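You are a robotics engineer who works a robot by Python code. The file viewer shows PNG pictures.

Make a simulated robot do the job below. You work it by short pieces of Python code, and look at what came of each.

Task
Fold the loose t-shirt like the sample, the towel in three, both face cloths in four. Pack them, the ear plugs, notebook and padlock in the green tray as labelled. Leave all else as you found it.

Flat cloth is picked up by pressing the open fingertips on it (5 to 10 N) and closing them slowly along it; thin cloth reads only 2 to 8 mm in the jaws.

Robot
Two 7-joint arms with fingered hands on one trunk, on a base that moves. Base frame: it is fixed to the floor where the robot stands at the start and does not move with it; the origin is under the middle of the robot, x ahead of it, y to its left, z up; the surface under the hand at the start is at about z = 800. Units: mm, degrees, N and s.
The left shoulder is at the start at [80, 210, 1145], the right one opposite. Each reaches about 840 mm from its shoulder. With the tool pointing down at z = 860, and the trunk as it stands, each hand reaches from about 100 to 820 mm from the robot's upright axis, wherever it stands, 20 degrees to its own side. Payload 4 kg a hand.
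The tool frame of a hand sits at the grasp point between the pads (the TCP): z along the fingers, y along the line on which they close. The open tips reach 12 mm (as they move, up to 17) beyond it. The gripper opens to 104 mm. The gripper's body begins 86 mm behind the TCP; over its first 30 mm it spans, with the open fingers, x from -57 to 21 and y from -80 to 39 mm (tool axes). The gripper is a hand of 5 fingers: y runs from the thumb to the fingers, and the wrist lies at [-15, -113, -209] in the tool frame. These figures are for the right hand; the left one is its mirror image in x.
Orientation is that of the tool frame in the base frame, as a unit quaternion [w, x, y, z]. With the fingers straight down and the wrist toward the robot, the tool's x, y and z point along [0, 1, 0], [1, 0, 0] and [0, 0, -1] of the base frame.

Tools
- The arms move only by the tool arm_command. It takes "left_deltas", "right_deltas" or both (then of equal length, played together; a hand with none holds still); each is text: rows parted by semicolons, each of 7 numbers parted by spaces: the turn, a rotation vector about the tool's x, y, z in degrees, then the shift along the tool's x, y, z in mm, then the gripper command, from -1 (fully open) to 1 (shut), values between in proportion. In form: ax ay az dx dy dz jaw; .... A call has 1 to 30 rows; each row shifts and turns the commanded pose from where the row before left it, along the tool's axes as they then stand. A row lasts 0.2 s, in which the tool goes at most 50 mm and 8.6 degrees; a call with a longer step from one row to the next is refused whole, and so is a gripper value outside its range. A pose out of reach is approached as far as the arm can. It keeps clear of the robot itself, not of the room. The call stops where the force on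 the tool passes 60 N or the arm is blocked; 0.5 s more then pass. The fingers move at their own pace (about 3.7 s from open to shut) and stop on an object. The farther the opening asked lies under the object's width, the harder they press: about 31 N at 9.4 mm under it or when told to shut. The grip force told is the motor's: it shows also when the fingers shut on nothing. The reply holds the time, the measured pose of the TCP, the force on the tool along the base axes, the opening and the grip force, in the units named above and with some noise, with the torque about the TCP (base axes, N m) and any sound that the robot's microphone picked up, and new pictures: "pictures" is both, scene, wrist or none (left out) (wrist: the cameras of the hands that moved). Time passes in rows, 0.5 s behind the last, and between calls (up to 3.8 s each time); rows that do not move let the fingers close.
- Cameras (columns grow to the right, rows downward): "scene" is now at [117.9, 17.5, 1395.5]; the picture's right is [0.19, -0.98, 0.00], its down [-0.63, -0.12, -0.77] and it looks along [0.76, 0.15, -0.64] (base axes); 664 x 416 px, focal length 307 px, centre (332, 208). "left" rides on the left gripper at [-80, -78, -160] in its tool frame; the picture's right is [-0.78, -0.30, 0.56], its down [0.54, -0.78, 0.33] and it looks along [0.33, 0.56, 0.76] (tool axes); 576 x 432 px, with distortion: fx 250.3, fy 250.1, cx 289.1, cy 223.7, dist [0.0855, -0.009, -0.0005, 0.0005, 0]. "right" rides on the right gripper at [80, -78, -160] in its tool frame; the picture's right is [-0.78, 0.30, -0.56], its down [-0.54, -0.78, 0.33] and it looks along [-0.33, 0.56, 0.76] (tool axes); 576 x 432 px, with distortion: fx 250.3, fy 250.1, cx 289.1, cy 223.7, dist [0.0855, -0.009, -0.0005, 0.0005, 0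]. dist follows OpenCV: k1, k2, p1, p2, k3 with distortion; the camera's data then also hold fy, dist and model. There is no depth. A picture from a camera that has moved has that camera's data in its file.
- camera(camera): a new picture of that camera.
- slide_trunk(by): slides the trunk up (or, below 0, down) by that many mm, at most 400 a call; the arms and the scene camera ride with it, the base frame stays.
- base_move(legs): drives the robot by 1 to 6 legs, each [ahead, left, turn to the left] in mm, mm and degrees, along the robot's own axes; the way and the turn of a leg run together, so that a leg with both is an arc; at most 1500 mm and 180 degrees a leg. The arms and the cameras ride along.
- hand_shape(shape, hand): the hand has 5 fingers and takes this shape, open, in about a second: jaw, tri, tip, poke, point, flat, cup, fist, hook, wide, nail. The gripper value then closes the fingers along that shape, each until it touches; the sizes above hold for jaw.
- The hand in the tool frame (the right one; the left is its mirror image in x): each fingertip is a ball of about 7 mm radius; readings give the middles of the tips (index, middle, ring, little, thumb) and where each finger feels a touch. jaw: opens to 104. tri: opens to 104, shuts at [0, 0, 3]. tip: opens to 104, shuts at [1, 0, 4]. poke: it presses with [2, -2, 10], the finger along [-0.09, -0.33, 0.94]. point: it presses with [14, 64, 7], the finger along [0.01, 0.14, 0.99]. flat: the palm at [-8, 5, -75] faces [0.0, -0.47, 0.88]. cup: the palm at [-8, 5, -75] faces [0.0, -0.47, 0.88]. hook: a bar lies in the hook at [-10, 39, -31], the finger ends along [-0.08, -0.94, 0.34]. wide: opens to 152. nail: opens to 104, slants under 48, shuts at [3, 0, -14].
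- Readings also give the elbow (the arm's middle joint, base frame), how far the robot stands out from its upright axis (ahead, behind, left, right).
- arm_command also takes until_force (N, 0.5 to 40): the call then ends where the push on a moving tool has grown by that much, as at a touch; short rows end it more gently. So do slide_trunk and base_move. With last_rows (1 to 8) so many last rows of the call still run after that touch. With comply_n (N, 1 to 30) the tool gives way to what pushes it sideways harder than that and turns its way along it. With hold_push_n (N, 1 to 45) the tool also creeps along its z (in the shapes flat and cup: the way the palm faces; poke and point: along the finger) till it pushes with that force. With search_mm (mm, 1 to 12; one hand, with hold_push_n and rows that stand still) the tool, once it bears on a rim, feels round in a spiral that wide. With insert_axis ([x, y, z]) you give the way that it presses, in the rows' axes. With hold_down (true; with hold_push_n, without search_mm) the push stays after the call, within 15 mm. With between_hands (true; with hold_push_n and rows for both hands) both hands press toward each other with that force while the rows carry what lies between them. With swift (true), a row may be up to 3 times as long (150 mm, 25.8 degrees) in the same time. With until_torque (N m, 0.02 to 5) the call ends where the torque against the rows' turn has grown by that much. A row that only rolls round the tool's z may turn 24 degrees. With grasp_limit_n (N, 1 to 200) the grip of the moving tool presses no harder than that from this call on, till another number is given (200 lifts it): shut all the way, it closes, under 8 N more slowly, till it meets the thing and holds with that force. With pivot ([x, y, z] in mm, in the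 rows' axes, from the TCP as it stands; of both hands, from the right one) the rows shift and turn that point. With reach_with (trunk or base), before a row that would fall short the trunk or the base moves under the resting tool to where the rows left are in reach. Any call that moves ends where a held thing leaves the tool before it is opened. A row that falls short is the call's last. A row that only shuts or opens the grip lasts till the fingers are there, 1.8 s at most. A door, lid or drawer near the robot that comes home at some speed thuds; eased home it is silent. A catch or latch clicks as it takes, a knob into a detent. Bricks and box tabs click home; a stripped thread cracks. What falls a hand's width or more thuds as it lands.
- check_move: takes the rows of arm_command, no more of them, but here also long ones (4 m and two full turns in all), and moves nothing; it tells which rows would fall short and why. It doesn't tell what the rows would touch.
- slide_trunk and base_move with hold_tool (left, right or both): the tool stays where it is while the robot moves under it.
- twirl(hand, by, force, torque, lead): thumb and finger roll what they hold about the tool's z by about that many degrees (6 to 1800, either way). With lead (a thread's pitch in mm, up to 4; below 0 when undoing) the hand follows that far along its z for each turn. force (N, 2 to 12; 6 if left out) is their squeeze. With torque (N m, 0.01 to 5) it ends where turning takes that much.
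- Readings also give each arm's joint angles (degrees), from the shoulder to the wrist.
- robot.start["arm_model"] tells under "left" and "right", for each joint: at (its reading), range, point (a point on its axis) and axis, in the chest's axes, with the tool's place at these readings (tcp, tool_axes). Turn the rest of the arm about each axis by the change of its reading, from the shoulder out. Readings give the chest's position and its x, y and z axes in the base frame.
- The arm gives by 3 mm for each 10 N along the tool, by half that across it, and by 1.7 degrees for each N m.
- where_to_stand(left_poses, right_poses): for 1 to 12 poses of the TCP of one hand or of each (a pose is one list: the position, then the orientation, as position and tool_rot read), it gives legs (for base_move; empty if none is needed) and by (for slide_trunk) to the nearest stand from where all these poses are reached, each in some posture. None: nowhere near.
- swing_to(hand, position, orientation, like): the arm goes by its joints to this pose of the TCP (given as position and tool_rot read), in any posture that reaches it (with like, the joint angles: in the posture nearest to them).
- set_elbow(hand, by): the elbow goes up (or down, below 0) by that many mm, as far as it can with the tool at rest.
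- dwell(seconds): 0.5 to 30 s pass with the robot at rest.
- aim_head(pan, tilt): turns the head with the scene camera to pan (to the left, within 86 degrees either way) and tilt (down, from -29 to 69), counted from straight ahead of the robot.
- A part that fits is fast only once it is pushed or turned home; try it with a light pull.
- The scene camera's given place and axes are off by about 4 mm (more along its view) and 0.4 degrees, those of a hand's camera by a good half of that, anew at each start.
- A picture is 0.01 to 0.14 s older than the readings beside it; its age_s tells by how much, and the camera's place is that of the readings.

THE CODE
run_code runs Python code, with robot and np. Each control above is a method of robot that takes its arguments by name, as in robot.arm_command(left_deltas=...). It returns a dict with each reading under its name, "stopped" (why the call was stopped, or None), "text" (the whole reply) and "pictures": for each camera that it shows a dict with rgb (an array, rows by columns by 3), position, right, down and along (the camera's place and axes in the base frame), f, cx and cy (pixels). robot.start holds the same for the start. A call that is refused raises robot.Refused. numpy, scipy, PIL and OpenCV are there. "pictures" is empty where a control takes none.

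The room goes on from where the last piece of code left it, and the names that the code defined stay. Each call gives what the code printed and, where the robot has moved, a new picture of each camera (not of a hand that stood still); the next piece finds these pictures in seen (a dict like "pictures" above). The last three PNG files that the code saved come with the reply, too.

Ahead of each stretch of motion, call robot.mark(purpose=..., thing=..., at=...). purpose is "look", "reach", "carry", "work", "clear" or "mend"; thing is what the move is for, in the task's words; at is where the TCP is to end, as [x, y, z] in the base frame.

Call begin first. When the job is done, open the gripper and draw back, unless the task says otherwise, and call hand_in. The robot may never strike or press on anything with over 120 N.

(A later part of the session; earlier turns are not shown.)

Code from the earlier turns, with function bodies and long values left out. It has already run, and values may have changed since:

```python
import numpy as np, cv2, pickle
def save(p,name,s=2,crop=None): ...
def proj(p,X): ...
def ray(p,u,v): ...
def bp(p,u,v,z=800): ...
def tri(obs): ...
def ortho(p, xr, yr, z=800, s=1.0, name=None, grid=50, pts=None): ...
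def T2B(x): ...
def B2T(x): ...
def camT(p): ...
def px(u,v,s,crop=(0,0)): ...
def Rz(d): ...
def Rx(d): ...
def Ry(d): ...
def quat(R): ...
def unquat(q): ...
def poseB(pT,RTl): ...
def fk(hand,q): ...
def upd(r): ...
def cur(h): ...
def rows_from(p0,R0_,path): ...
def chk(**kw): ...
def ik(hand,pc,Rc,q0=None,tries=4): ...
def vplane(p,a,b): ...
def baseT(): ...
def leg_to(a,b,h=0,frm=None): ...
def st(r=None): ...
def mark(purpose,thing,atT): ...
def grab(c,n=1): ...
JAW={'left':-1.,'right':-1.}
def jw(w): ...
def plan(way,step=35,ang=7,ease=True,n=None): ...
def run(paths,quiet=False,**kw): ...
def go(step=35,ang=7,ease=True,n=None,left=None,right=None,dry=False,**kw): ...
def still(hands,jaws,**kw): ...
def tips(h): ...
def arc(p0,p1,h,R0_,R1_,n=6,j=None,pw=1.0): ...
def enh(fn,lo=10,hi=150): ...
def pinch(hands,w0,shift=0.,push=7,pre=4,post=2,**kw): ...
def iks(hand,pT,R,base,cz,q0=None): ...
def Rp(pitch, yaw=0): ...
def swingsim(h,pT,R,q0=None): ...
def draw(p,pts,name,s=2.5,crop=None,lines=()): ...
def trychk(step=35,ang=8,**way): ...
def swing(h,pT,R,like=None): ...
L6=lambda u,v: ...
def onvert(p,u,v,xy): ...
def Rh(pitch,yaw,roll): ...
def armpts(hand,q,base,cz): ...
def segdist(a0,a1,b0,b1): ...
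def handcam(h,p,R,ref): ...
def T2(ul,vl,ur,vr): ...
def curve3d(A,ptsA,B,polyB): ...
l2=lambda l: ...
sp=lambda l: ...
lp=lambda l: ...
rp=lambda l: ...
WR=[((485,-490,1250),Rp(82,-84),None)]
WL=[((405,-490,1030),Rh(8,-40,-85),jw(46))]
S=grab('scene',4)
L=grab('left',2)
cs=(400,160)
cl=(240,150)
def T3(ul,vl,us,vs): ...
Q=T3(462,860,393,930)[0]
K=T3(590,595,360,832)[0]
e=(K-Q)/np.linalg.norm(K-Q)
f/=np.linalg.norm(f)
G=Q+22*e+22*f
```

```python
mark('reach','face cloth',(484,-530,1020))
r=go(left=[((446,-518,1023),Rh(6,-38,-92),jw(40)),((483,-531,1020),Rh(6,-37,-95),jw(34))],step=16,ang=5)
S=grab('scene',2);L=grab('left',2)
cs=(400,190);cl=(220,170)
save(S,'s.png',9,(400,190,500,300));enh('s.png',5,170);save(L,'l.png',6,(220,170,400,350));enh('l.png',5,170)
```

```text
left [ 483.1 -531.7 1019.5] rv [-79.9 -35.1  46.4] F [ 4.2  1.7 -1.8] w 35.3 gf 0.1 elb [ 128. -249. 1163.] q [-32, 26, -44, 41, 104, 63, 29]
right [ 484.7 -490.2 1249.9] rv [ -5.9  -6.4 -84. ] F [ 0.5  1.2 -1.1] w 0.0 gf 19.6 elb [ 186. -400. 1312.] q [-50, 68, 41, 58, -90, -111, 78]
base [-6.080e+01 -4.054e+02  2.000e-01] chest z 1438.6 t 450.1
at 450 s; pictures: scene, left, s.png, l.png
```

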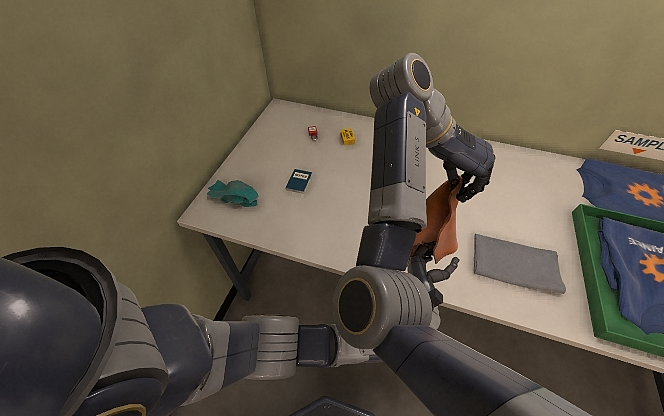

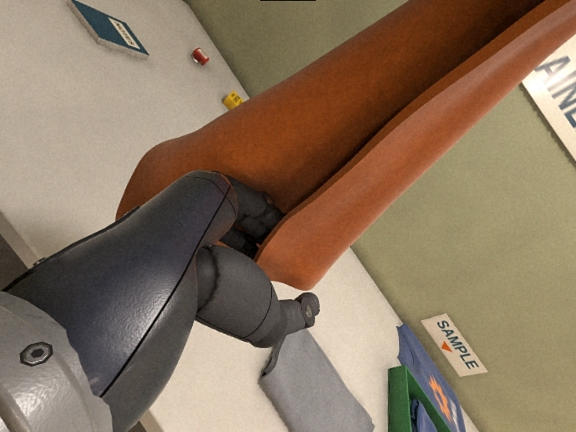

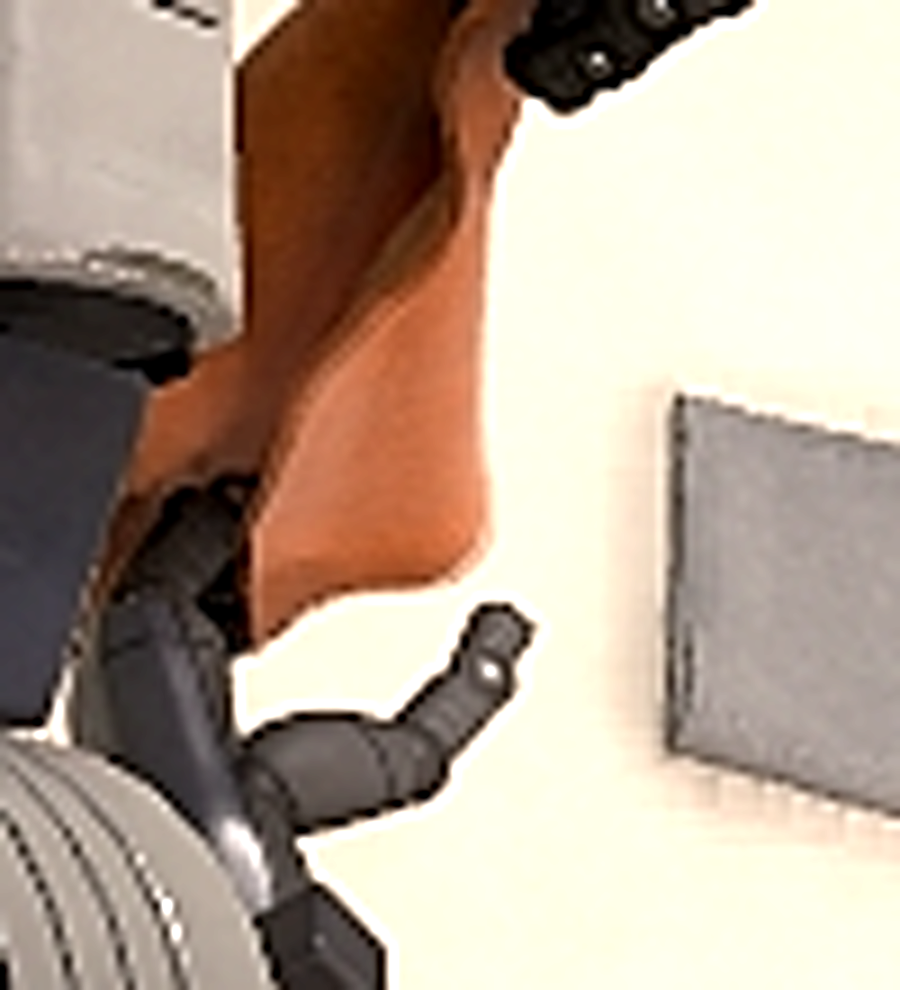

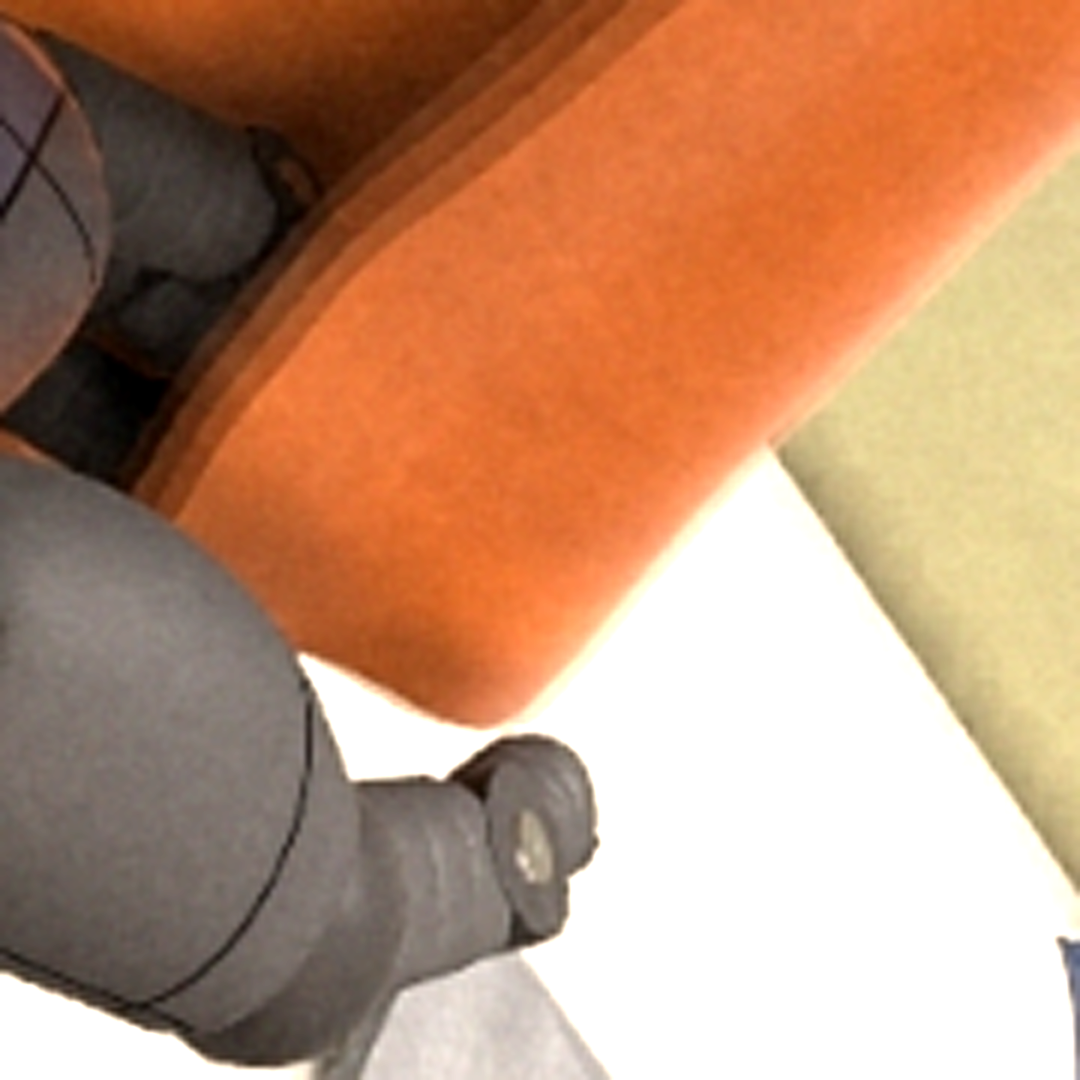

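```python
S=grab('scene',2);L=grab('left',1);Rr=grab('right',1)
save(S,'s.png',9,(400,190,500,300));enh('s.png',5,170);save(L,'l.png',6,(220,170,400,350));enh('l.png',5,170);save(Rr,'r.png',5,(80,240,330,432));enh('r.png',5,150);print(tips('left'))
```

```text
[[ 501.9 -514.5 1023. ]
 [ 499.2 -515.7 1006.2]
 [ 494.9 -512.5  989.3]
 [ 484.8 -503.7  975.8]
 [ 470.9 -553.8 1022.1]]
at 453 s; pictures: s.png, l.png, r.png
```

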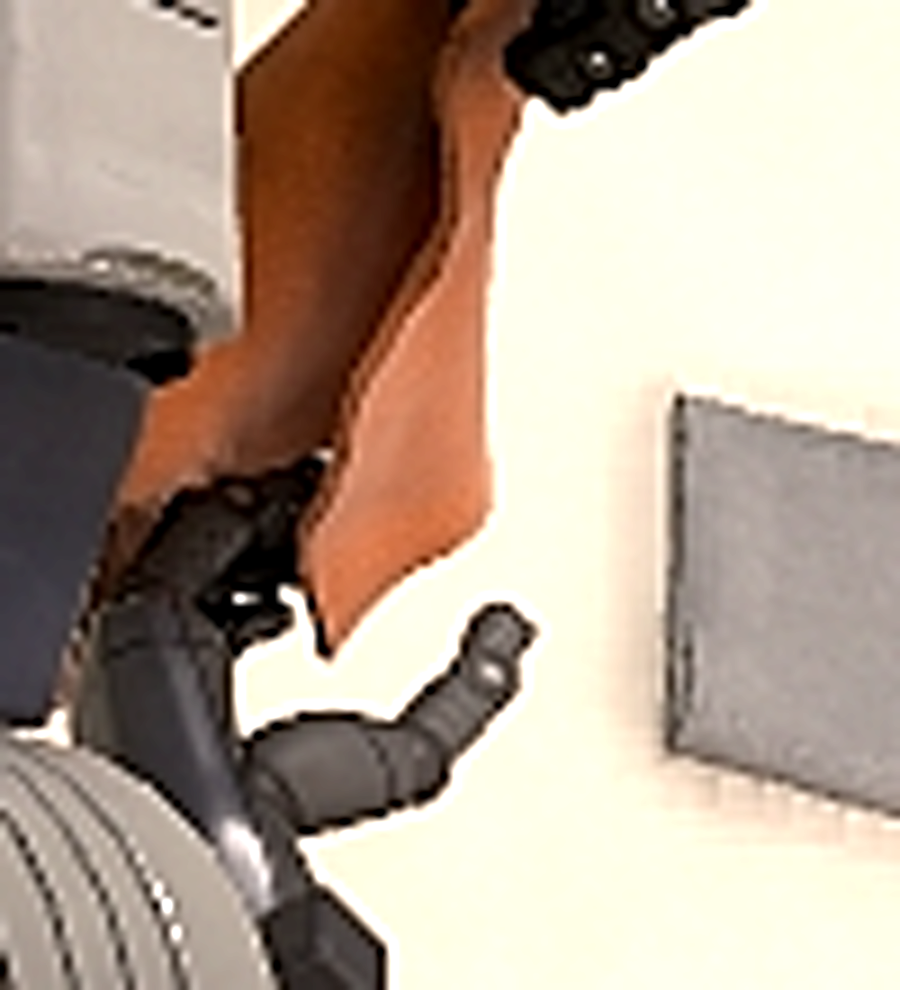

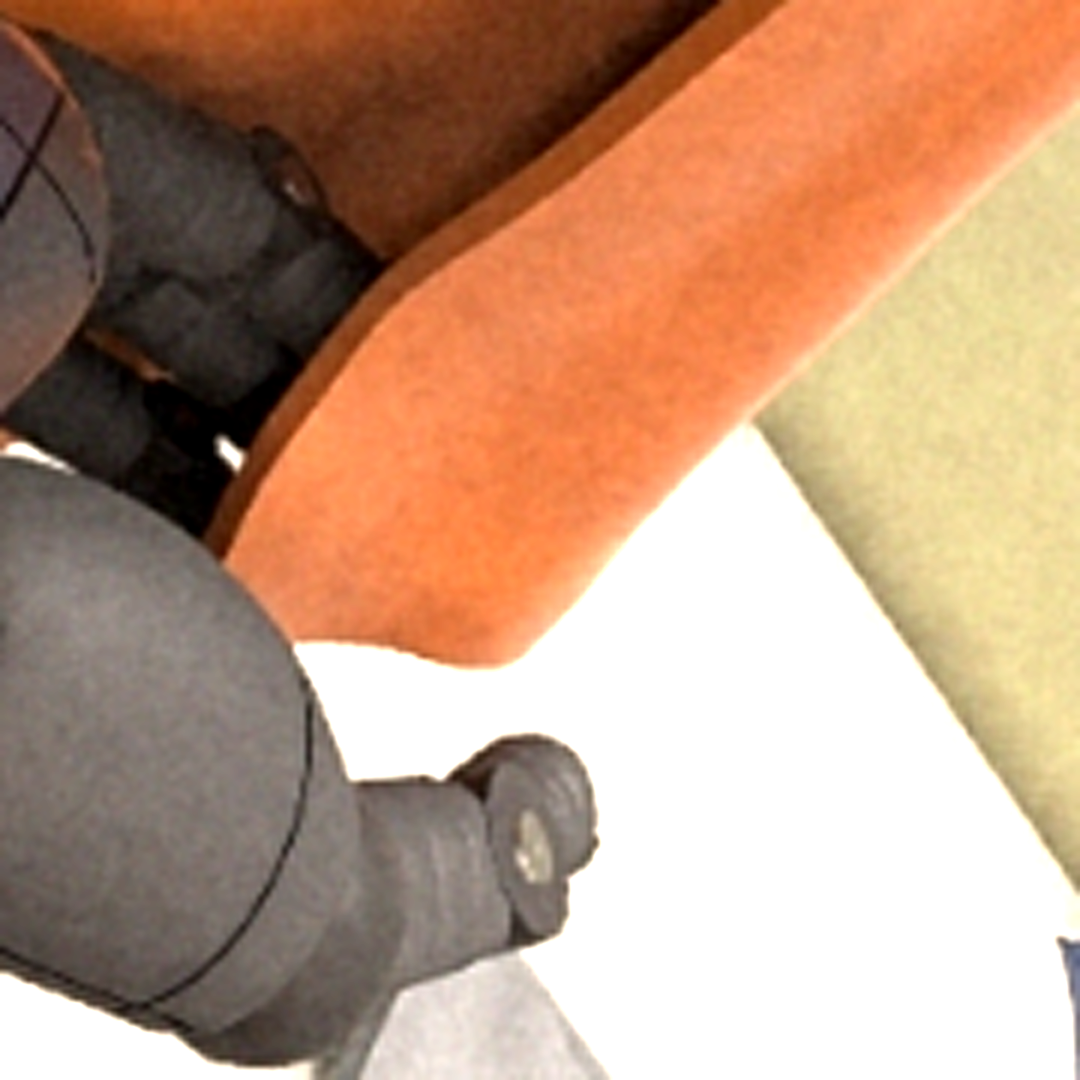

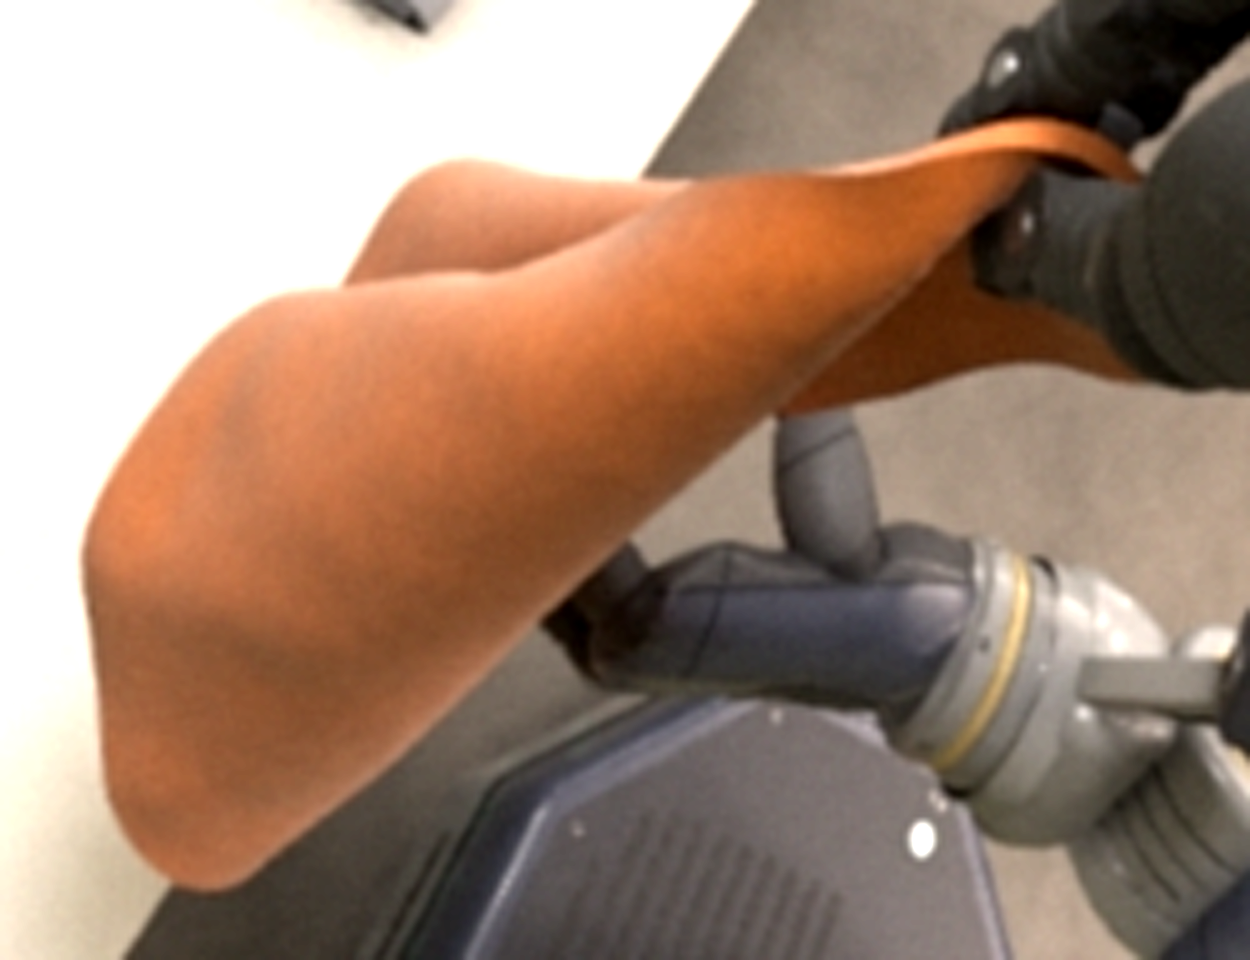

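```python
rows=['0 0 0 0 %.2f -0.3 %.3f'%(1.2,j) for j in np.linspace(jw(34),1,7)[1:]]+['0 0 0 0 0 0 1']*3
r=robot.arm_command(left_deltas='; '.join(rows),grasp_limit_n=20);JAW['left']=1.;st(r)
S=grab('scene',2);L=grab('left',2)
save(S,'s.png',9,(400,190,500,300));enh('s.png',5,170);save(L,'l.png',6,(220,170,400,350));enh('l.png',5,170)
print(np.linalg.norm(cur('left')[0]-cur('right')[0]))
```

```text
left [ 486.2 -525.4 1018.9] rv [-79.9 -35.1  46.4] F [ 5.2  0.8 -1. ] w 0.0 gf 20.0 elb [ 127. -245. 1161.] q [-31, 25, -44, 41, 103, 62, 29]
right [ 484.8 -490.3 1249.8] rv [ -5.9  -6.4 -84. ] F [ 0.4  1.1 -1.7] w 0.0 gf 19.9 elb [ 186. -400. 1312.] q [-50, 68, 41, 58, -90, -111, 78]
base [-6.080e+01 -4.054e+02  2.000e-01] chest z 1438.6 t 455.5
233.56286091756965
at 456 s; pictures: scene, left, s.png, l.png
```

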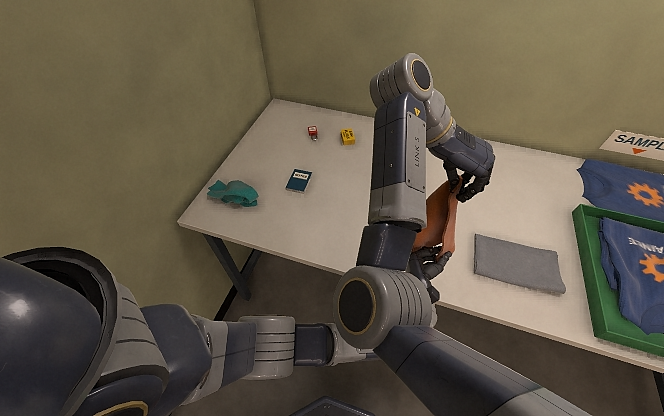

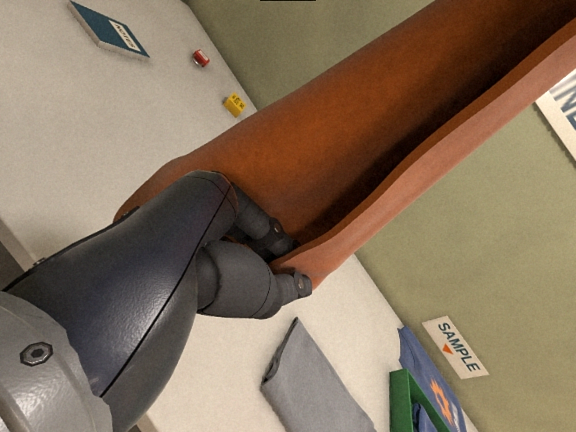

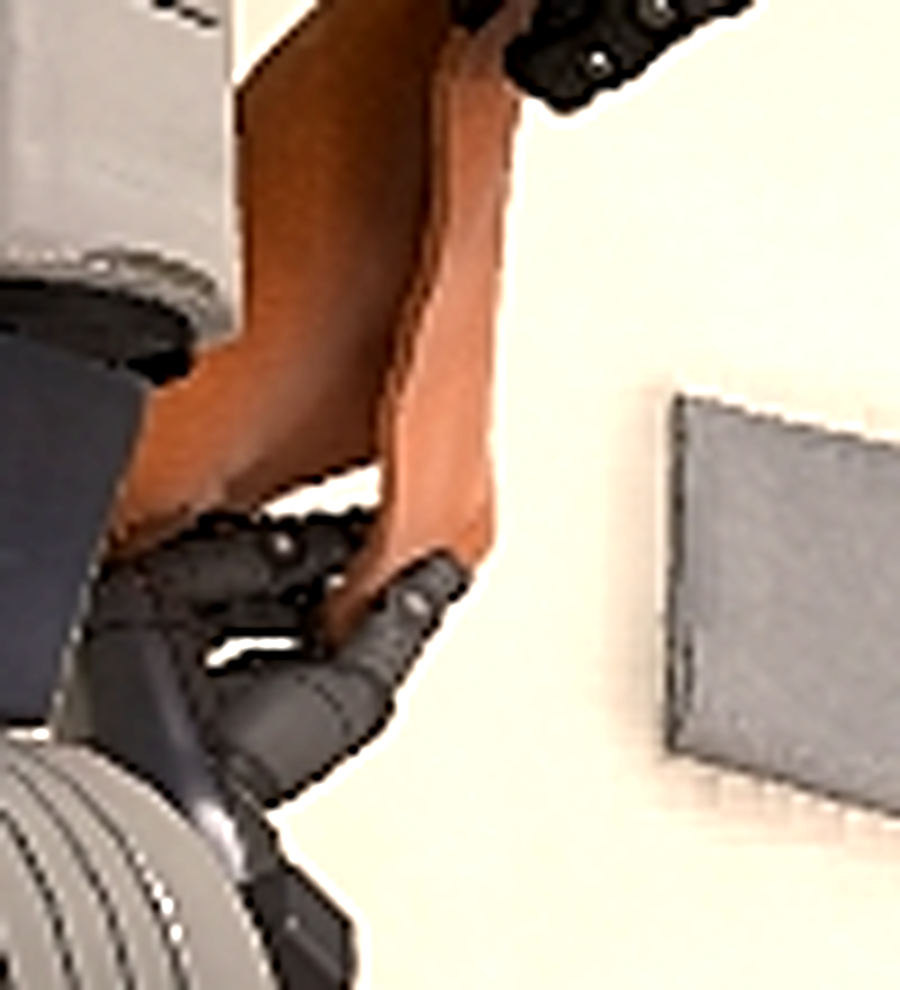

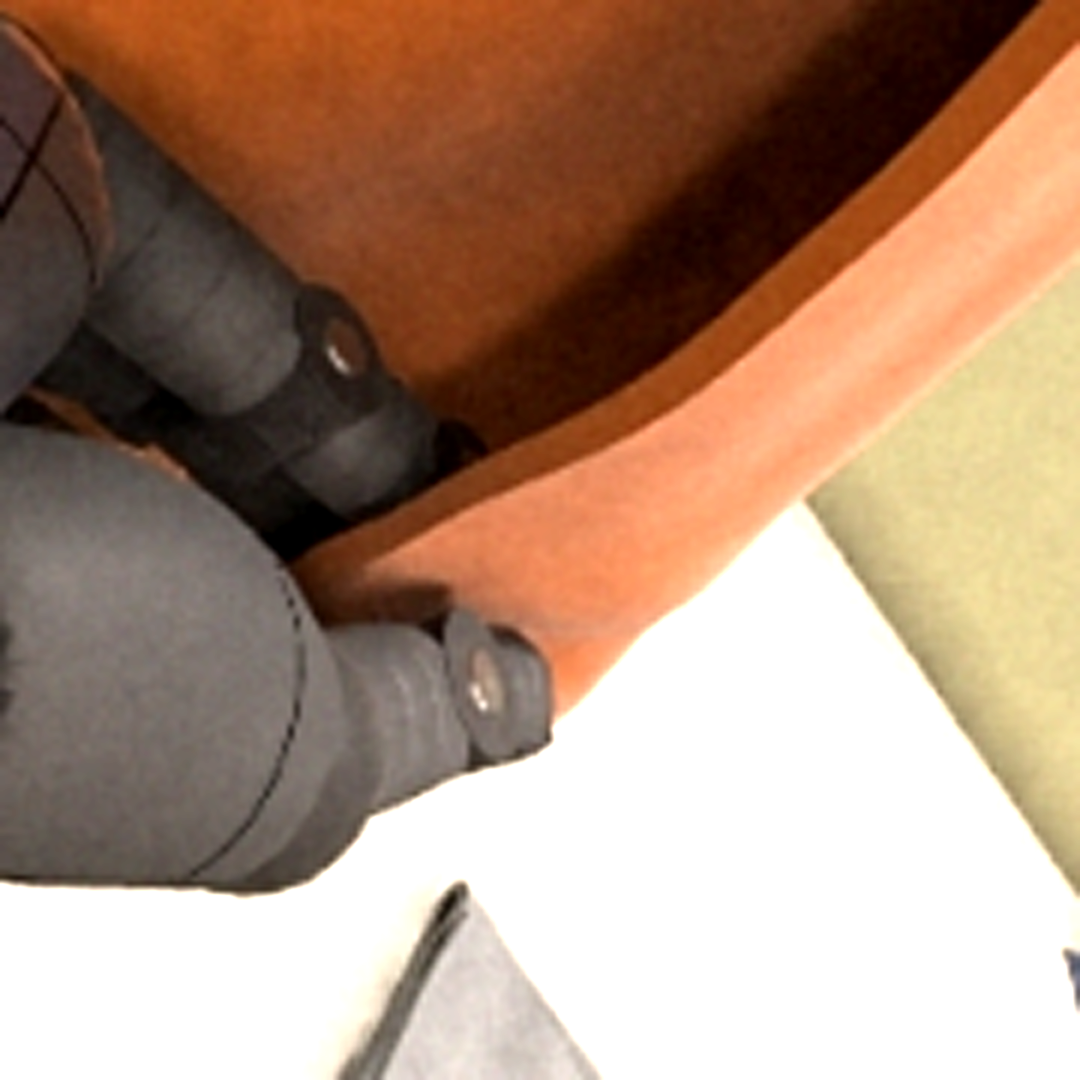

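```python
WL=[((420,-480,1025),Rh(20,-35,-72),None),((395,-400,1035),Rh(42,-25,-38),None),((412,-326,1040),Rp(66,-12),None)]
WR=[((465,-505,1235),Rp(84,-84),None),((435,-540,1165),Rp(88,-85),None),((412,-558,1040),Rp(90,-85),None)]
pa=plan({'left':WL,'right':WR},22,5)
print([int(np.linalg.norm(l[0]-r[0])) for l,r in zip(pa['left'],pa['right'])])
trychk(22,5,left=WL,right=WR)
trychk(22,5,left=WL+[((425,-323,900),Rp(70,-10),None)],right=WR+[((425,-560,900),Rp(90,-84),None)])
```

```text
[232, 229, 226, 223, 219, 216, 212, 208, 204, 200, 197, 195, 195, 195, 196, 197, 200, 204, 210, 218, 226, 231]
22 ['every row is in reach']
28 ['every row is in reach']
at 457 s; pictures: scene
```

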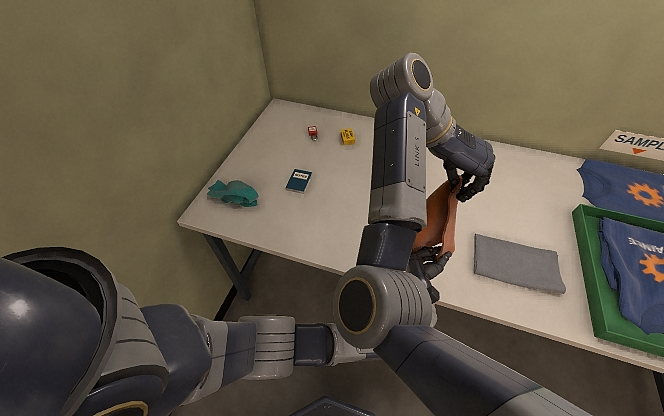

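```python
mark('work','face cloth',(412,-326,1040))
r=go(left=WL,right=WR,step=22,ang=5)
```

```text
left [ 411.4 -327.3 1040.5] rv [ -2.8 -23.5 -11.6] F [ 1.2 -5.  -1.9] w 0.0 gf 19.6 elb [ -42. -147. 1149.] q [-44, -12, 20, 104, 164, 35, -157]
right [ 412.5 -554.8 1038.4] rv [  0.3   0.5 -84.9] F [ 1.5  4.3 -2.1] w 0.0 gf 20.0 elb [  88. -431. 1213.] q [-65, 42, 68, 77, -75, -90, 83]
base [-6.080e+01 -4.054e+02  2.000e-01] chest z 1439.2 t 461.8
at 462 s; pictures: scene, right, left
```

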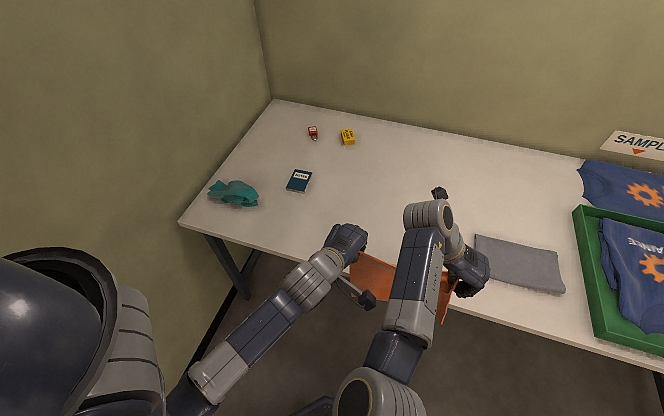

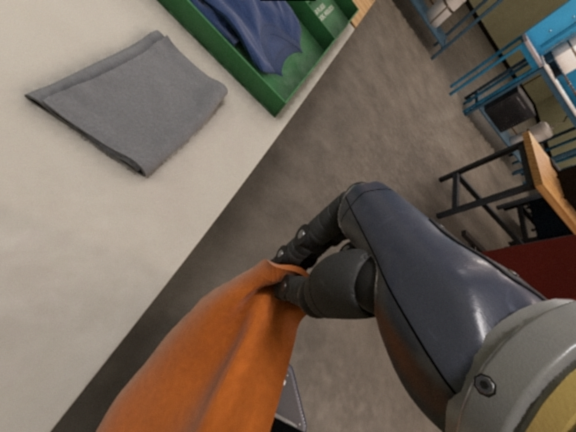

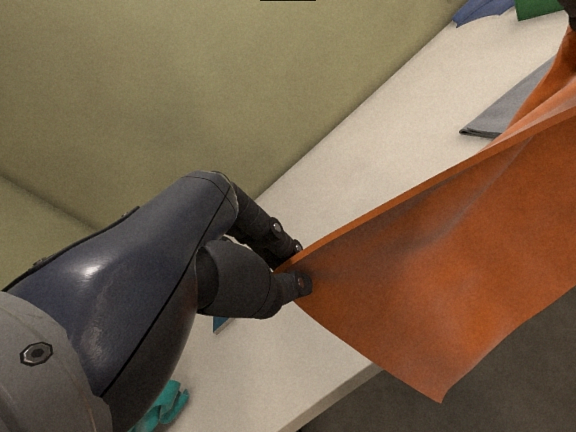

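```python
S=grab('scene',4);L=grab('left',2);Rr=grab('right',2)
save(S,'s.png',6,(330,220,510,350));enh('s.png',5,170);save(L,'l.png',3,(250,0,576,432));enh('l.png',5,170);save(Rr,'r.png',4,(80,220,380,432));enh('r.png',5,170)
r=robot.dwell(seconds=0.5);st(r)
```

```text
left [ 411.3 -327.6 1041.1] rv [ -2.6 -23.5 -11.6] F [ 1.7 -4.5 -2.1] w 0.0 gf 19.9 elb [ -41. -147. 1149.] q [-44, -12, 20, 105, 164, 35, -157]
right [ 412.4 -555.2 1038.4] rv [  0.3   0.5 -84.9] F [ 1.2  4.6 -2.1] w 0.0 gf 19.9 elb [  88. -431. 1213.] q [-65, 42, 68, 77, -75, -90, 83]
base [-6.080e+01 -4.054e+02  2.000e-01] chest z 1439.2 t 464.5
at 465 s; pictures: scene, s.png, l.png, r.png
```

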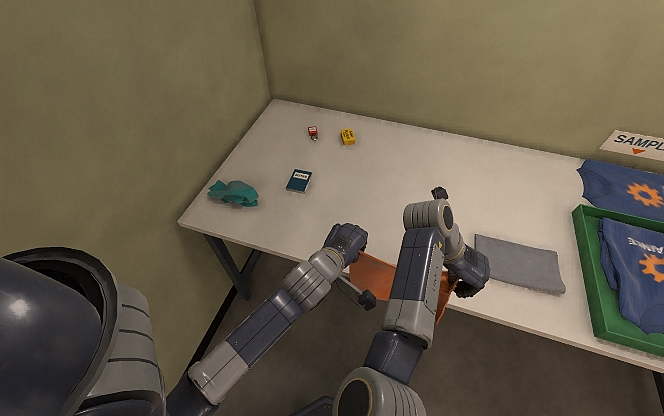

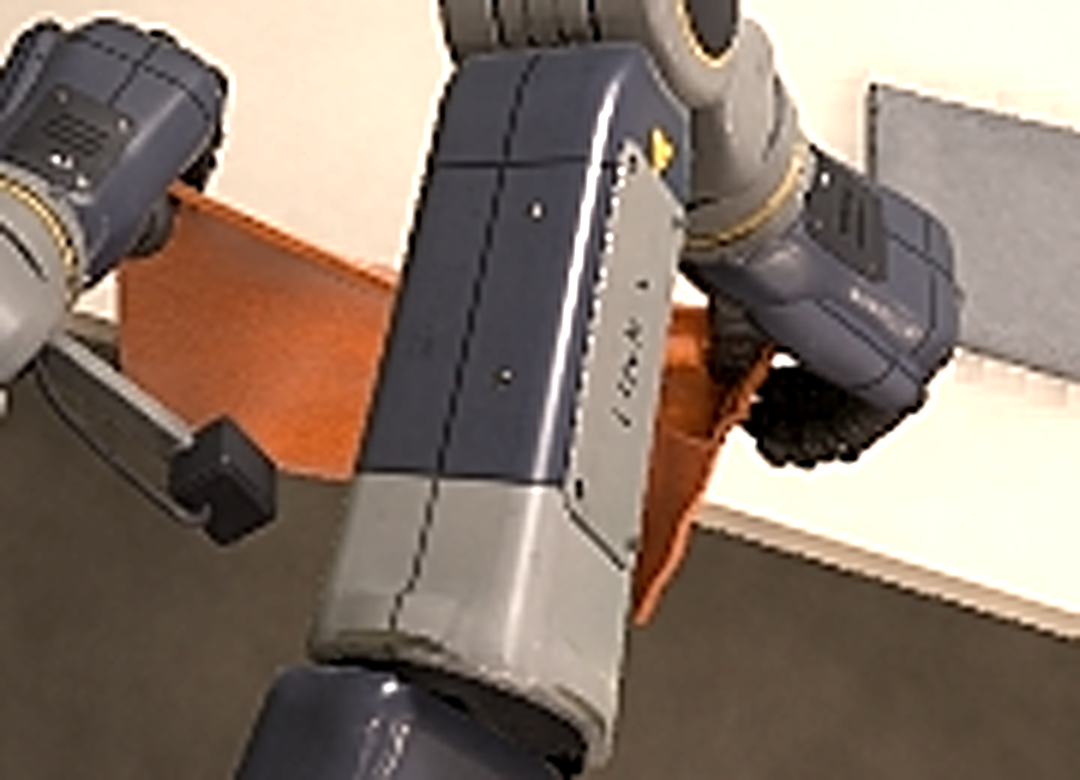

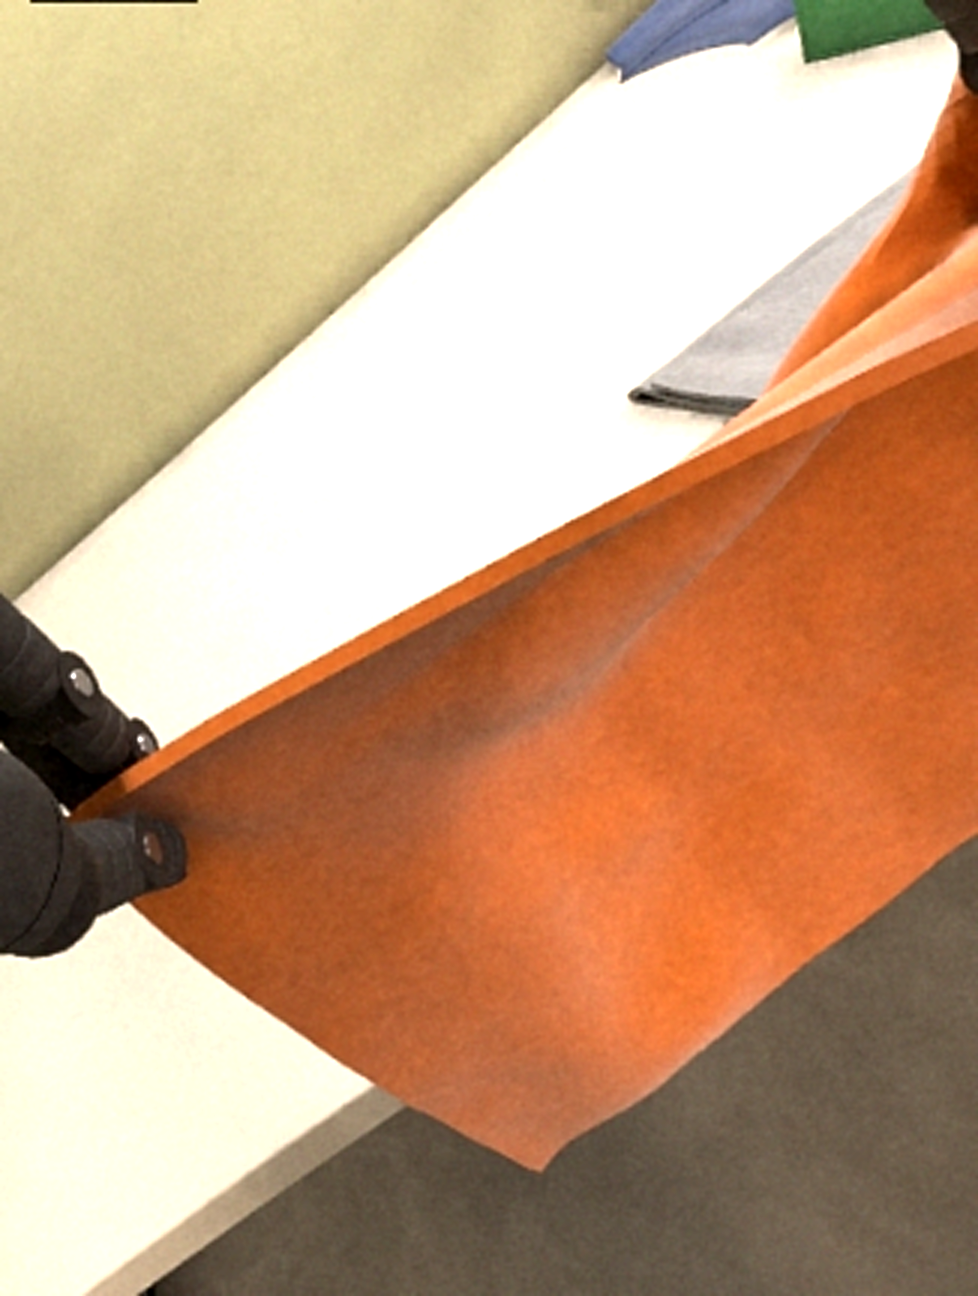

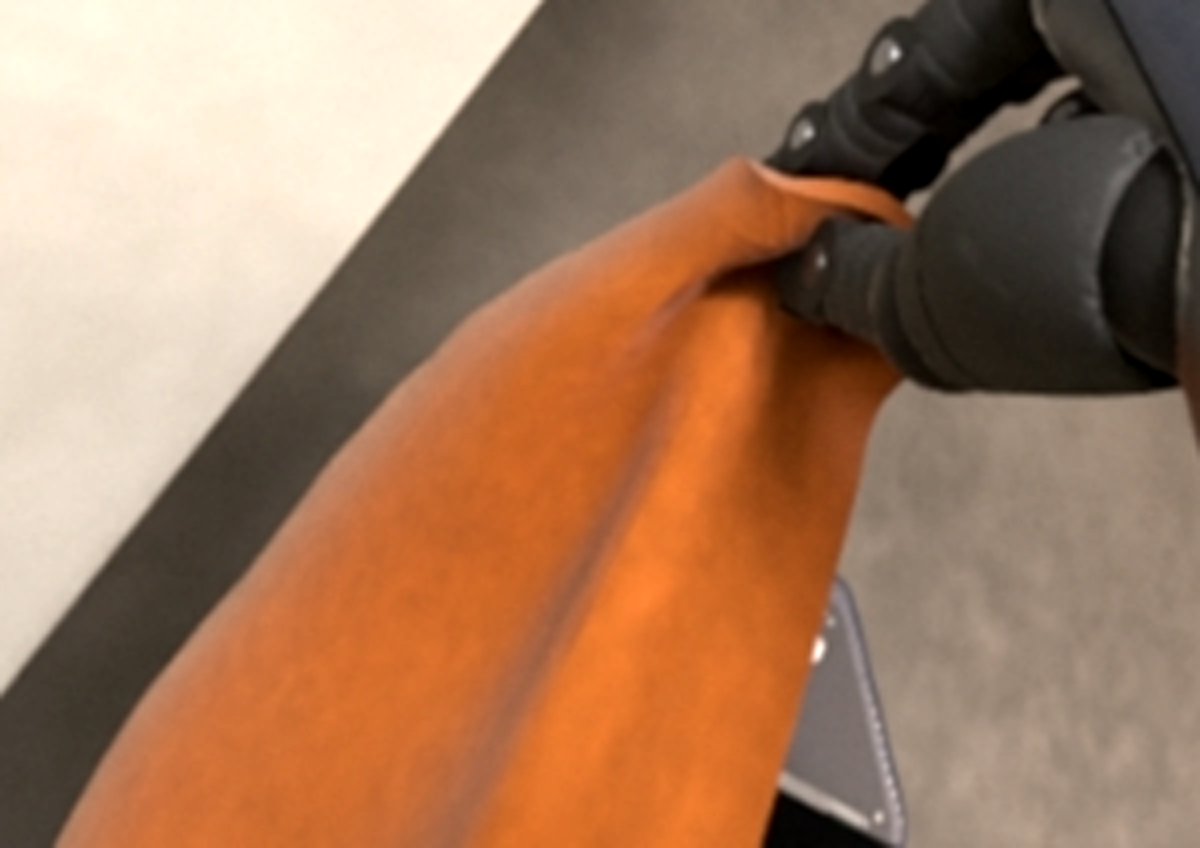

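```python
for z in (800,785,770):
    print(z,'right corner',bp(S,*px(641,622,6,(330,220)),z).round(),'left corner',bp(L,*px(542,1168,3,(250,0)),z).round(),'bottom edge',bp(S,*px(330,478,6,(330,220)),z).round(),bp(L,*px(975,835,3,(250,0)),z).round())
print([bp(S,*px(u,v,6,(330,220)),z).round() for u,v,z in[(720,437,1000),(700,490,930),(680,540,870)]])
```

```text
800 right corner [ 393. -576.  800.] left corner [ 401. -332.  800.] bottom edge [ 416. -424.  800.] [ 420. -521.  800.]
785 right corner [ 399. -579.  785.] left corner [ 407. -330.  785.] bottom edge [ 422. -425.  785.] [ 427. -527.  785.]
770 right corner [ 405. -583.  770.] left corner [ 413. -328.  770.] bottom edge [ 428. -426.  770.] [ 434. -533.  770.]
[array([ 393., -553., 1000.]), array([ 403., -565.,  930.]), array([ 406., -573.,  870.])]
at 465 s; pictures: none, as the robot has not moved
```

```python
r=None
# check in the present base frame: chest is 1439 now, will be 1340, so add 99 to z; base will be at a0=178 later
da=178-baseT()[0]
path=[(425+da,875),(738,868),(700,885),(660,905),(615,912),(570,892),(540,858),(528,828)]
WLc=[((a-da,-329,z+99),Rp(pt,-12),None) for (a,z),pt in zip(path,[68,70,70,68,66,63,60,57])]
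WRc=[((a-da,-553,z+99),Rp(88,yw),None) for (a,z),yw in zip(path,[-84,-80,-82,-84,-86,-90,-92,-95])]
trychk(20,5,left=WLc,right=WRc)
```

```text
22 ['left hand would fall short: row 7, 8 (row 7: joint 1, 5 at its end (1 is at the shoulder); short by 26.0 mm and 1.0 degrees; another posture of the arm reaches the last pose; with reach_with the robot']
at 465 s; pictures: scene
```

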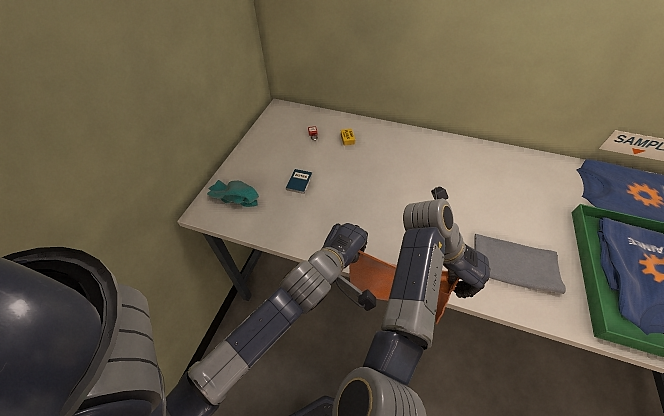

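```python
for yw in (-22,-30):
    WLc=[((a-da,-329,z+99),Rp(pt,yw),None) for (a,z),pt in zip(path,[68,68,68,68,66,63,60,57])]
    trychk(20,5,left=WLc,right=WRc)
```

```text
22 ['left hand would fall short: row 6, 7, 8 (row 6: joint 1, 5 at its end (1 is at the shoulder); short by 27.0 mm and 0.0 degrees; another posture of the arm reaches the last pose; with reach_with the ro']
22 ['left hand would fall short: row 4, 5, 6, 7, 8 (row 4: joint 1, 5 at its end (1 is at the shoulder); short by 6.0 mm and 2.0 degrees; another posture of the arm reaches the last pose; with reach_with t']
at 465 s; pictures: scene
```

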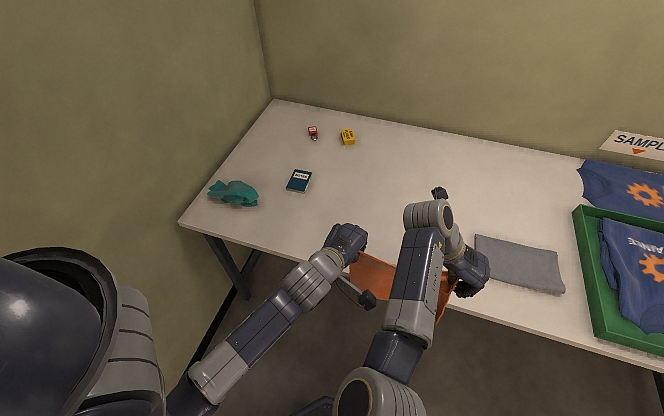

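```python
for yw in (-3,5):
    WLc=[((a-da,-329,z+99),Rp(pt,yw),None) for (a,z),pt in zip(path,[68,68,68,68,66,63,60,57])]
    trychk(20,5,left=WLc,right=WRc)
```

```text
22 ['every row is in reach']
22 ['every row is in reach']
at 465 s; pictures: scene
```

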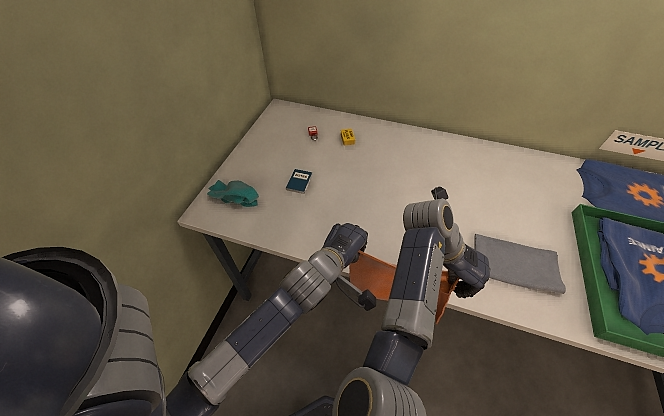

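```python
mark('work','face cloth',(738,-329,868))
r=robot.slide_trunk(by=-99);upd(r)
r=go(left=[((425,-329,872),Rp(68,0),None)],right=[((425,-553,872),Rp(88,-84),None)],step=20,ang=5,quiet=True)
r=robot.base_move(legs=[leg_to(178,-405,0)]);st(r)
r=robot.aim_head(pan=0,tilt=69);upd(r)
S=grab('scene',3);ortho(S,(380,850),(-700,-200),805,2,'o.png')
```

```text
left [ 661.2 -329.1  872.8] rv [  0.1 -22.3  -0.3] F [ 1.9 -3.  -1.5] w 0.0 gf 19.9 elb [ 216. -165. 1044.] q [-41, -6, 12, 88, 135, 36, -124]
right [ 659.3 -554.9  872.3] rv [ -1.   -1.6 -84.5] F [-0.3  4.8 -3.2] w 0.0 gf 20.1 elb [ 332. -449. 1103.] q [-61, 39, 67, 63, -75, -83, 94]
base [ 1.741e+02 -4.055e+02 -2.000e-01] chest z 1340.1 t 470.3
at 471 s; pictures: scene, right, left, o.png
```

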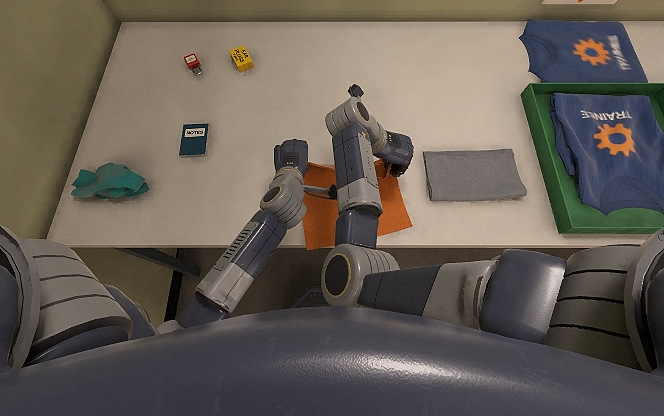

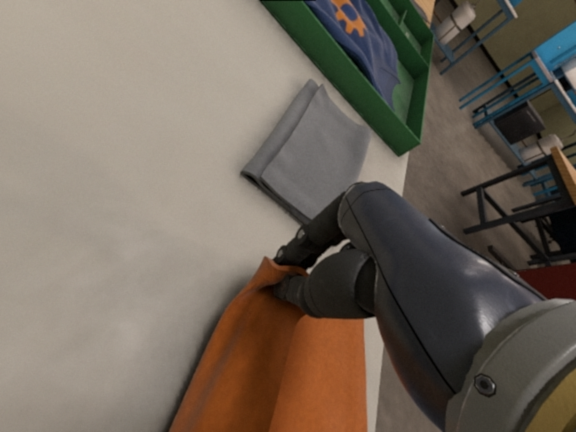

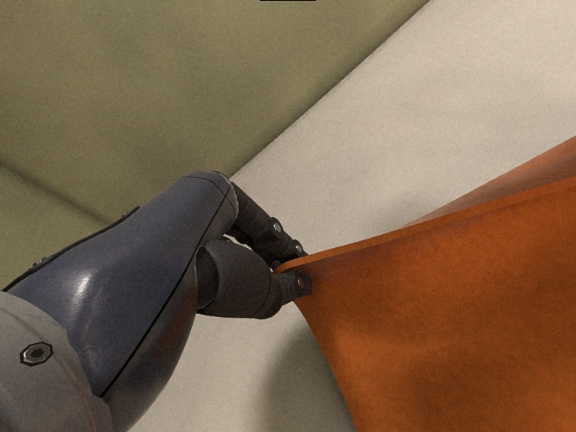

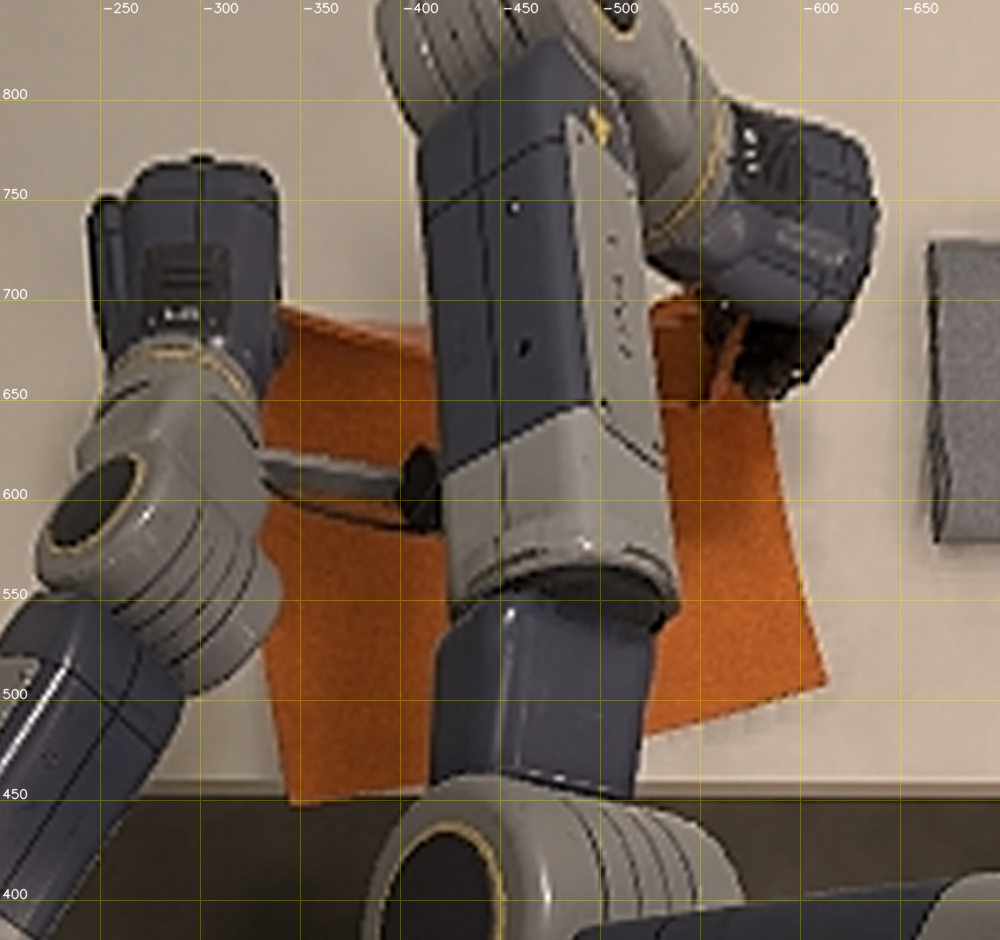

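```python
e1=np.array([.971,.239,0]);e2=np.array([-.239,.971,0]);Z=np.array([0,0,1.])
NL=np.array([442,-345,0.]);NR=np.array([508,-614,0.])
FL=NL+137*e1-22*e2;FR=NR+137*e1+28*e2
WL=[(FL+50*e1+902*Z,Rp(68,5),None),(FL+0*e1+912*Z,Rp(68,10),None),(FL-60*e1+895*Z,Rp(66,13),None),(FL-98*e1+856*Z,Rp(63,13),None),(FL-111*e1+833*Z,Rp(60,13),None)]
WR=[(FR+15*e1+898*Z,Rp(88,-82),None),(FR+0*e1+906*Z,Rp(88,-80),None),(FR-60*e1+893*Z,Rp(88,-80),None),(FR-98*e1+854*Z,Rp(88,-82),None),(FR-111*e1+828*Z,Rp(88,-82),None)]
print([w[0].round() for w in WL],[w[0].round() for w in WR])
pa=plan({'left':WL,'right':WR},18,5);print([int(np.linalg.norm(l[0]-r[0])) for l,r in zip(pa['left'],pa['right'])])
trychk(18,5,left=WL,right=WR)
```

```text
[array([ 629., -322.,  902.]), array([ 580., -334.,  912.]), array([ 522., -348.,  895.]), array([ 485., -357.,  856.]), array([ 473., -360.,  833.])] [array([ 649., -550.,  898.]), array([ 634., -554.,  906.]), array([ 576., -568.,  893.]), array([ 539., -577.,  854.]), array([ 527., -581.,  828.])]
[226, 228, 229, 229, 227, 227, 227, 227, 226, 226, 226, 226, 226, 227, 227]
15 ['every row is in reach']
at 471 s; pictures: scene
```

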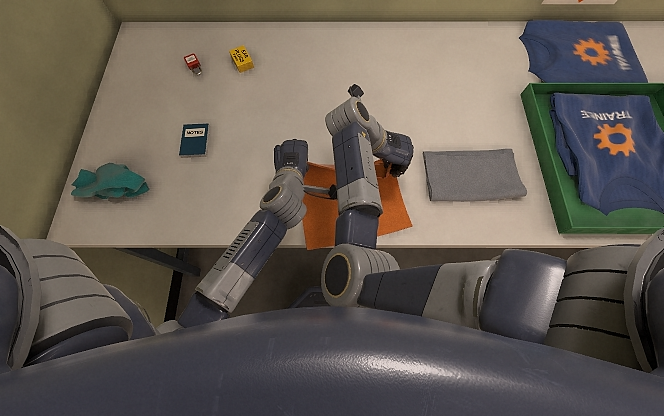

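```python
WR=[(p+2*e2,R,j) for p,R,j in WR]
mark('work','face cloth',WL[-1][0])
r=go(left=WL[:4],right=WR[:4],step=18,ang=5)
S=grab('scene',3);L=grab('left',2);Rr=grab('right',2)
ortho(S,(380,750),(-700,-250),805,2.2,'o.png');ortho(Rr,(380,750),(-700,-250),805,2.2,'o2.png');ortho(L,(380,750),(-700,-250),805,2.2,'o3.png')
```

```text
left [ 485.  -356.4  856. ] rv [  3.4 -26.9  12.6] F [ 3.7 -3.1 -0.7] w 0.0 gf 20.7 elb [ 199. -108. 1060.] q [-53, -17, -19, 89, 108, 79, -77]
right [ 539.2 -575.9  853.8] rv [ -1.4  -1.7 -82. ] F [ 0.2  3.7 -2.1] w 0.0 gf 19.5 elb [ 216. -538. 1054.] q [-105, 17, 89, 87, -56, -93, 98]
base [ 1.743e+02 -4.056e+02 -2.000e-01] chest z 1340.4 t 474.5
at 474 s; pictures: scene, right, left, o.png, o2.png, o3.png
```

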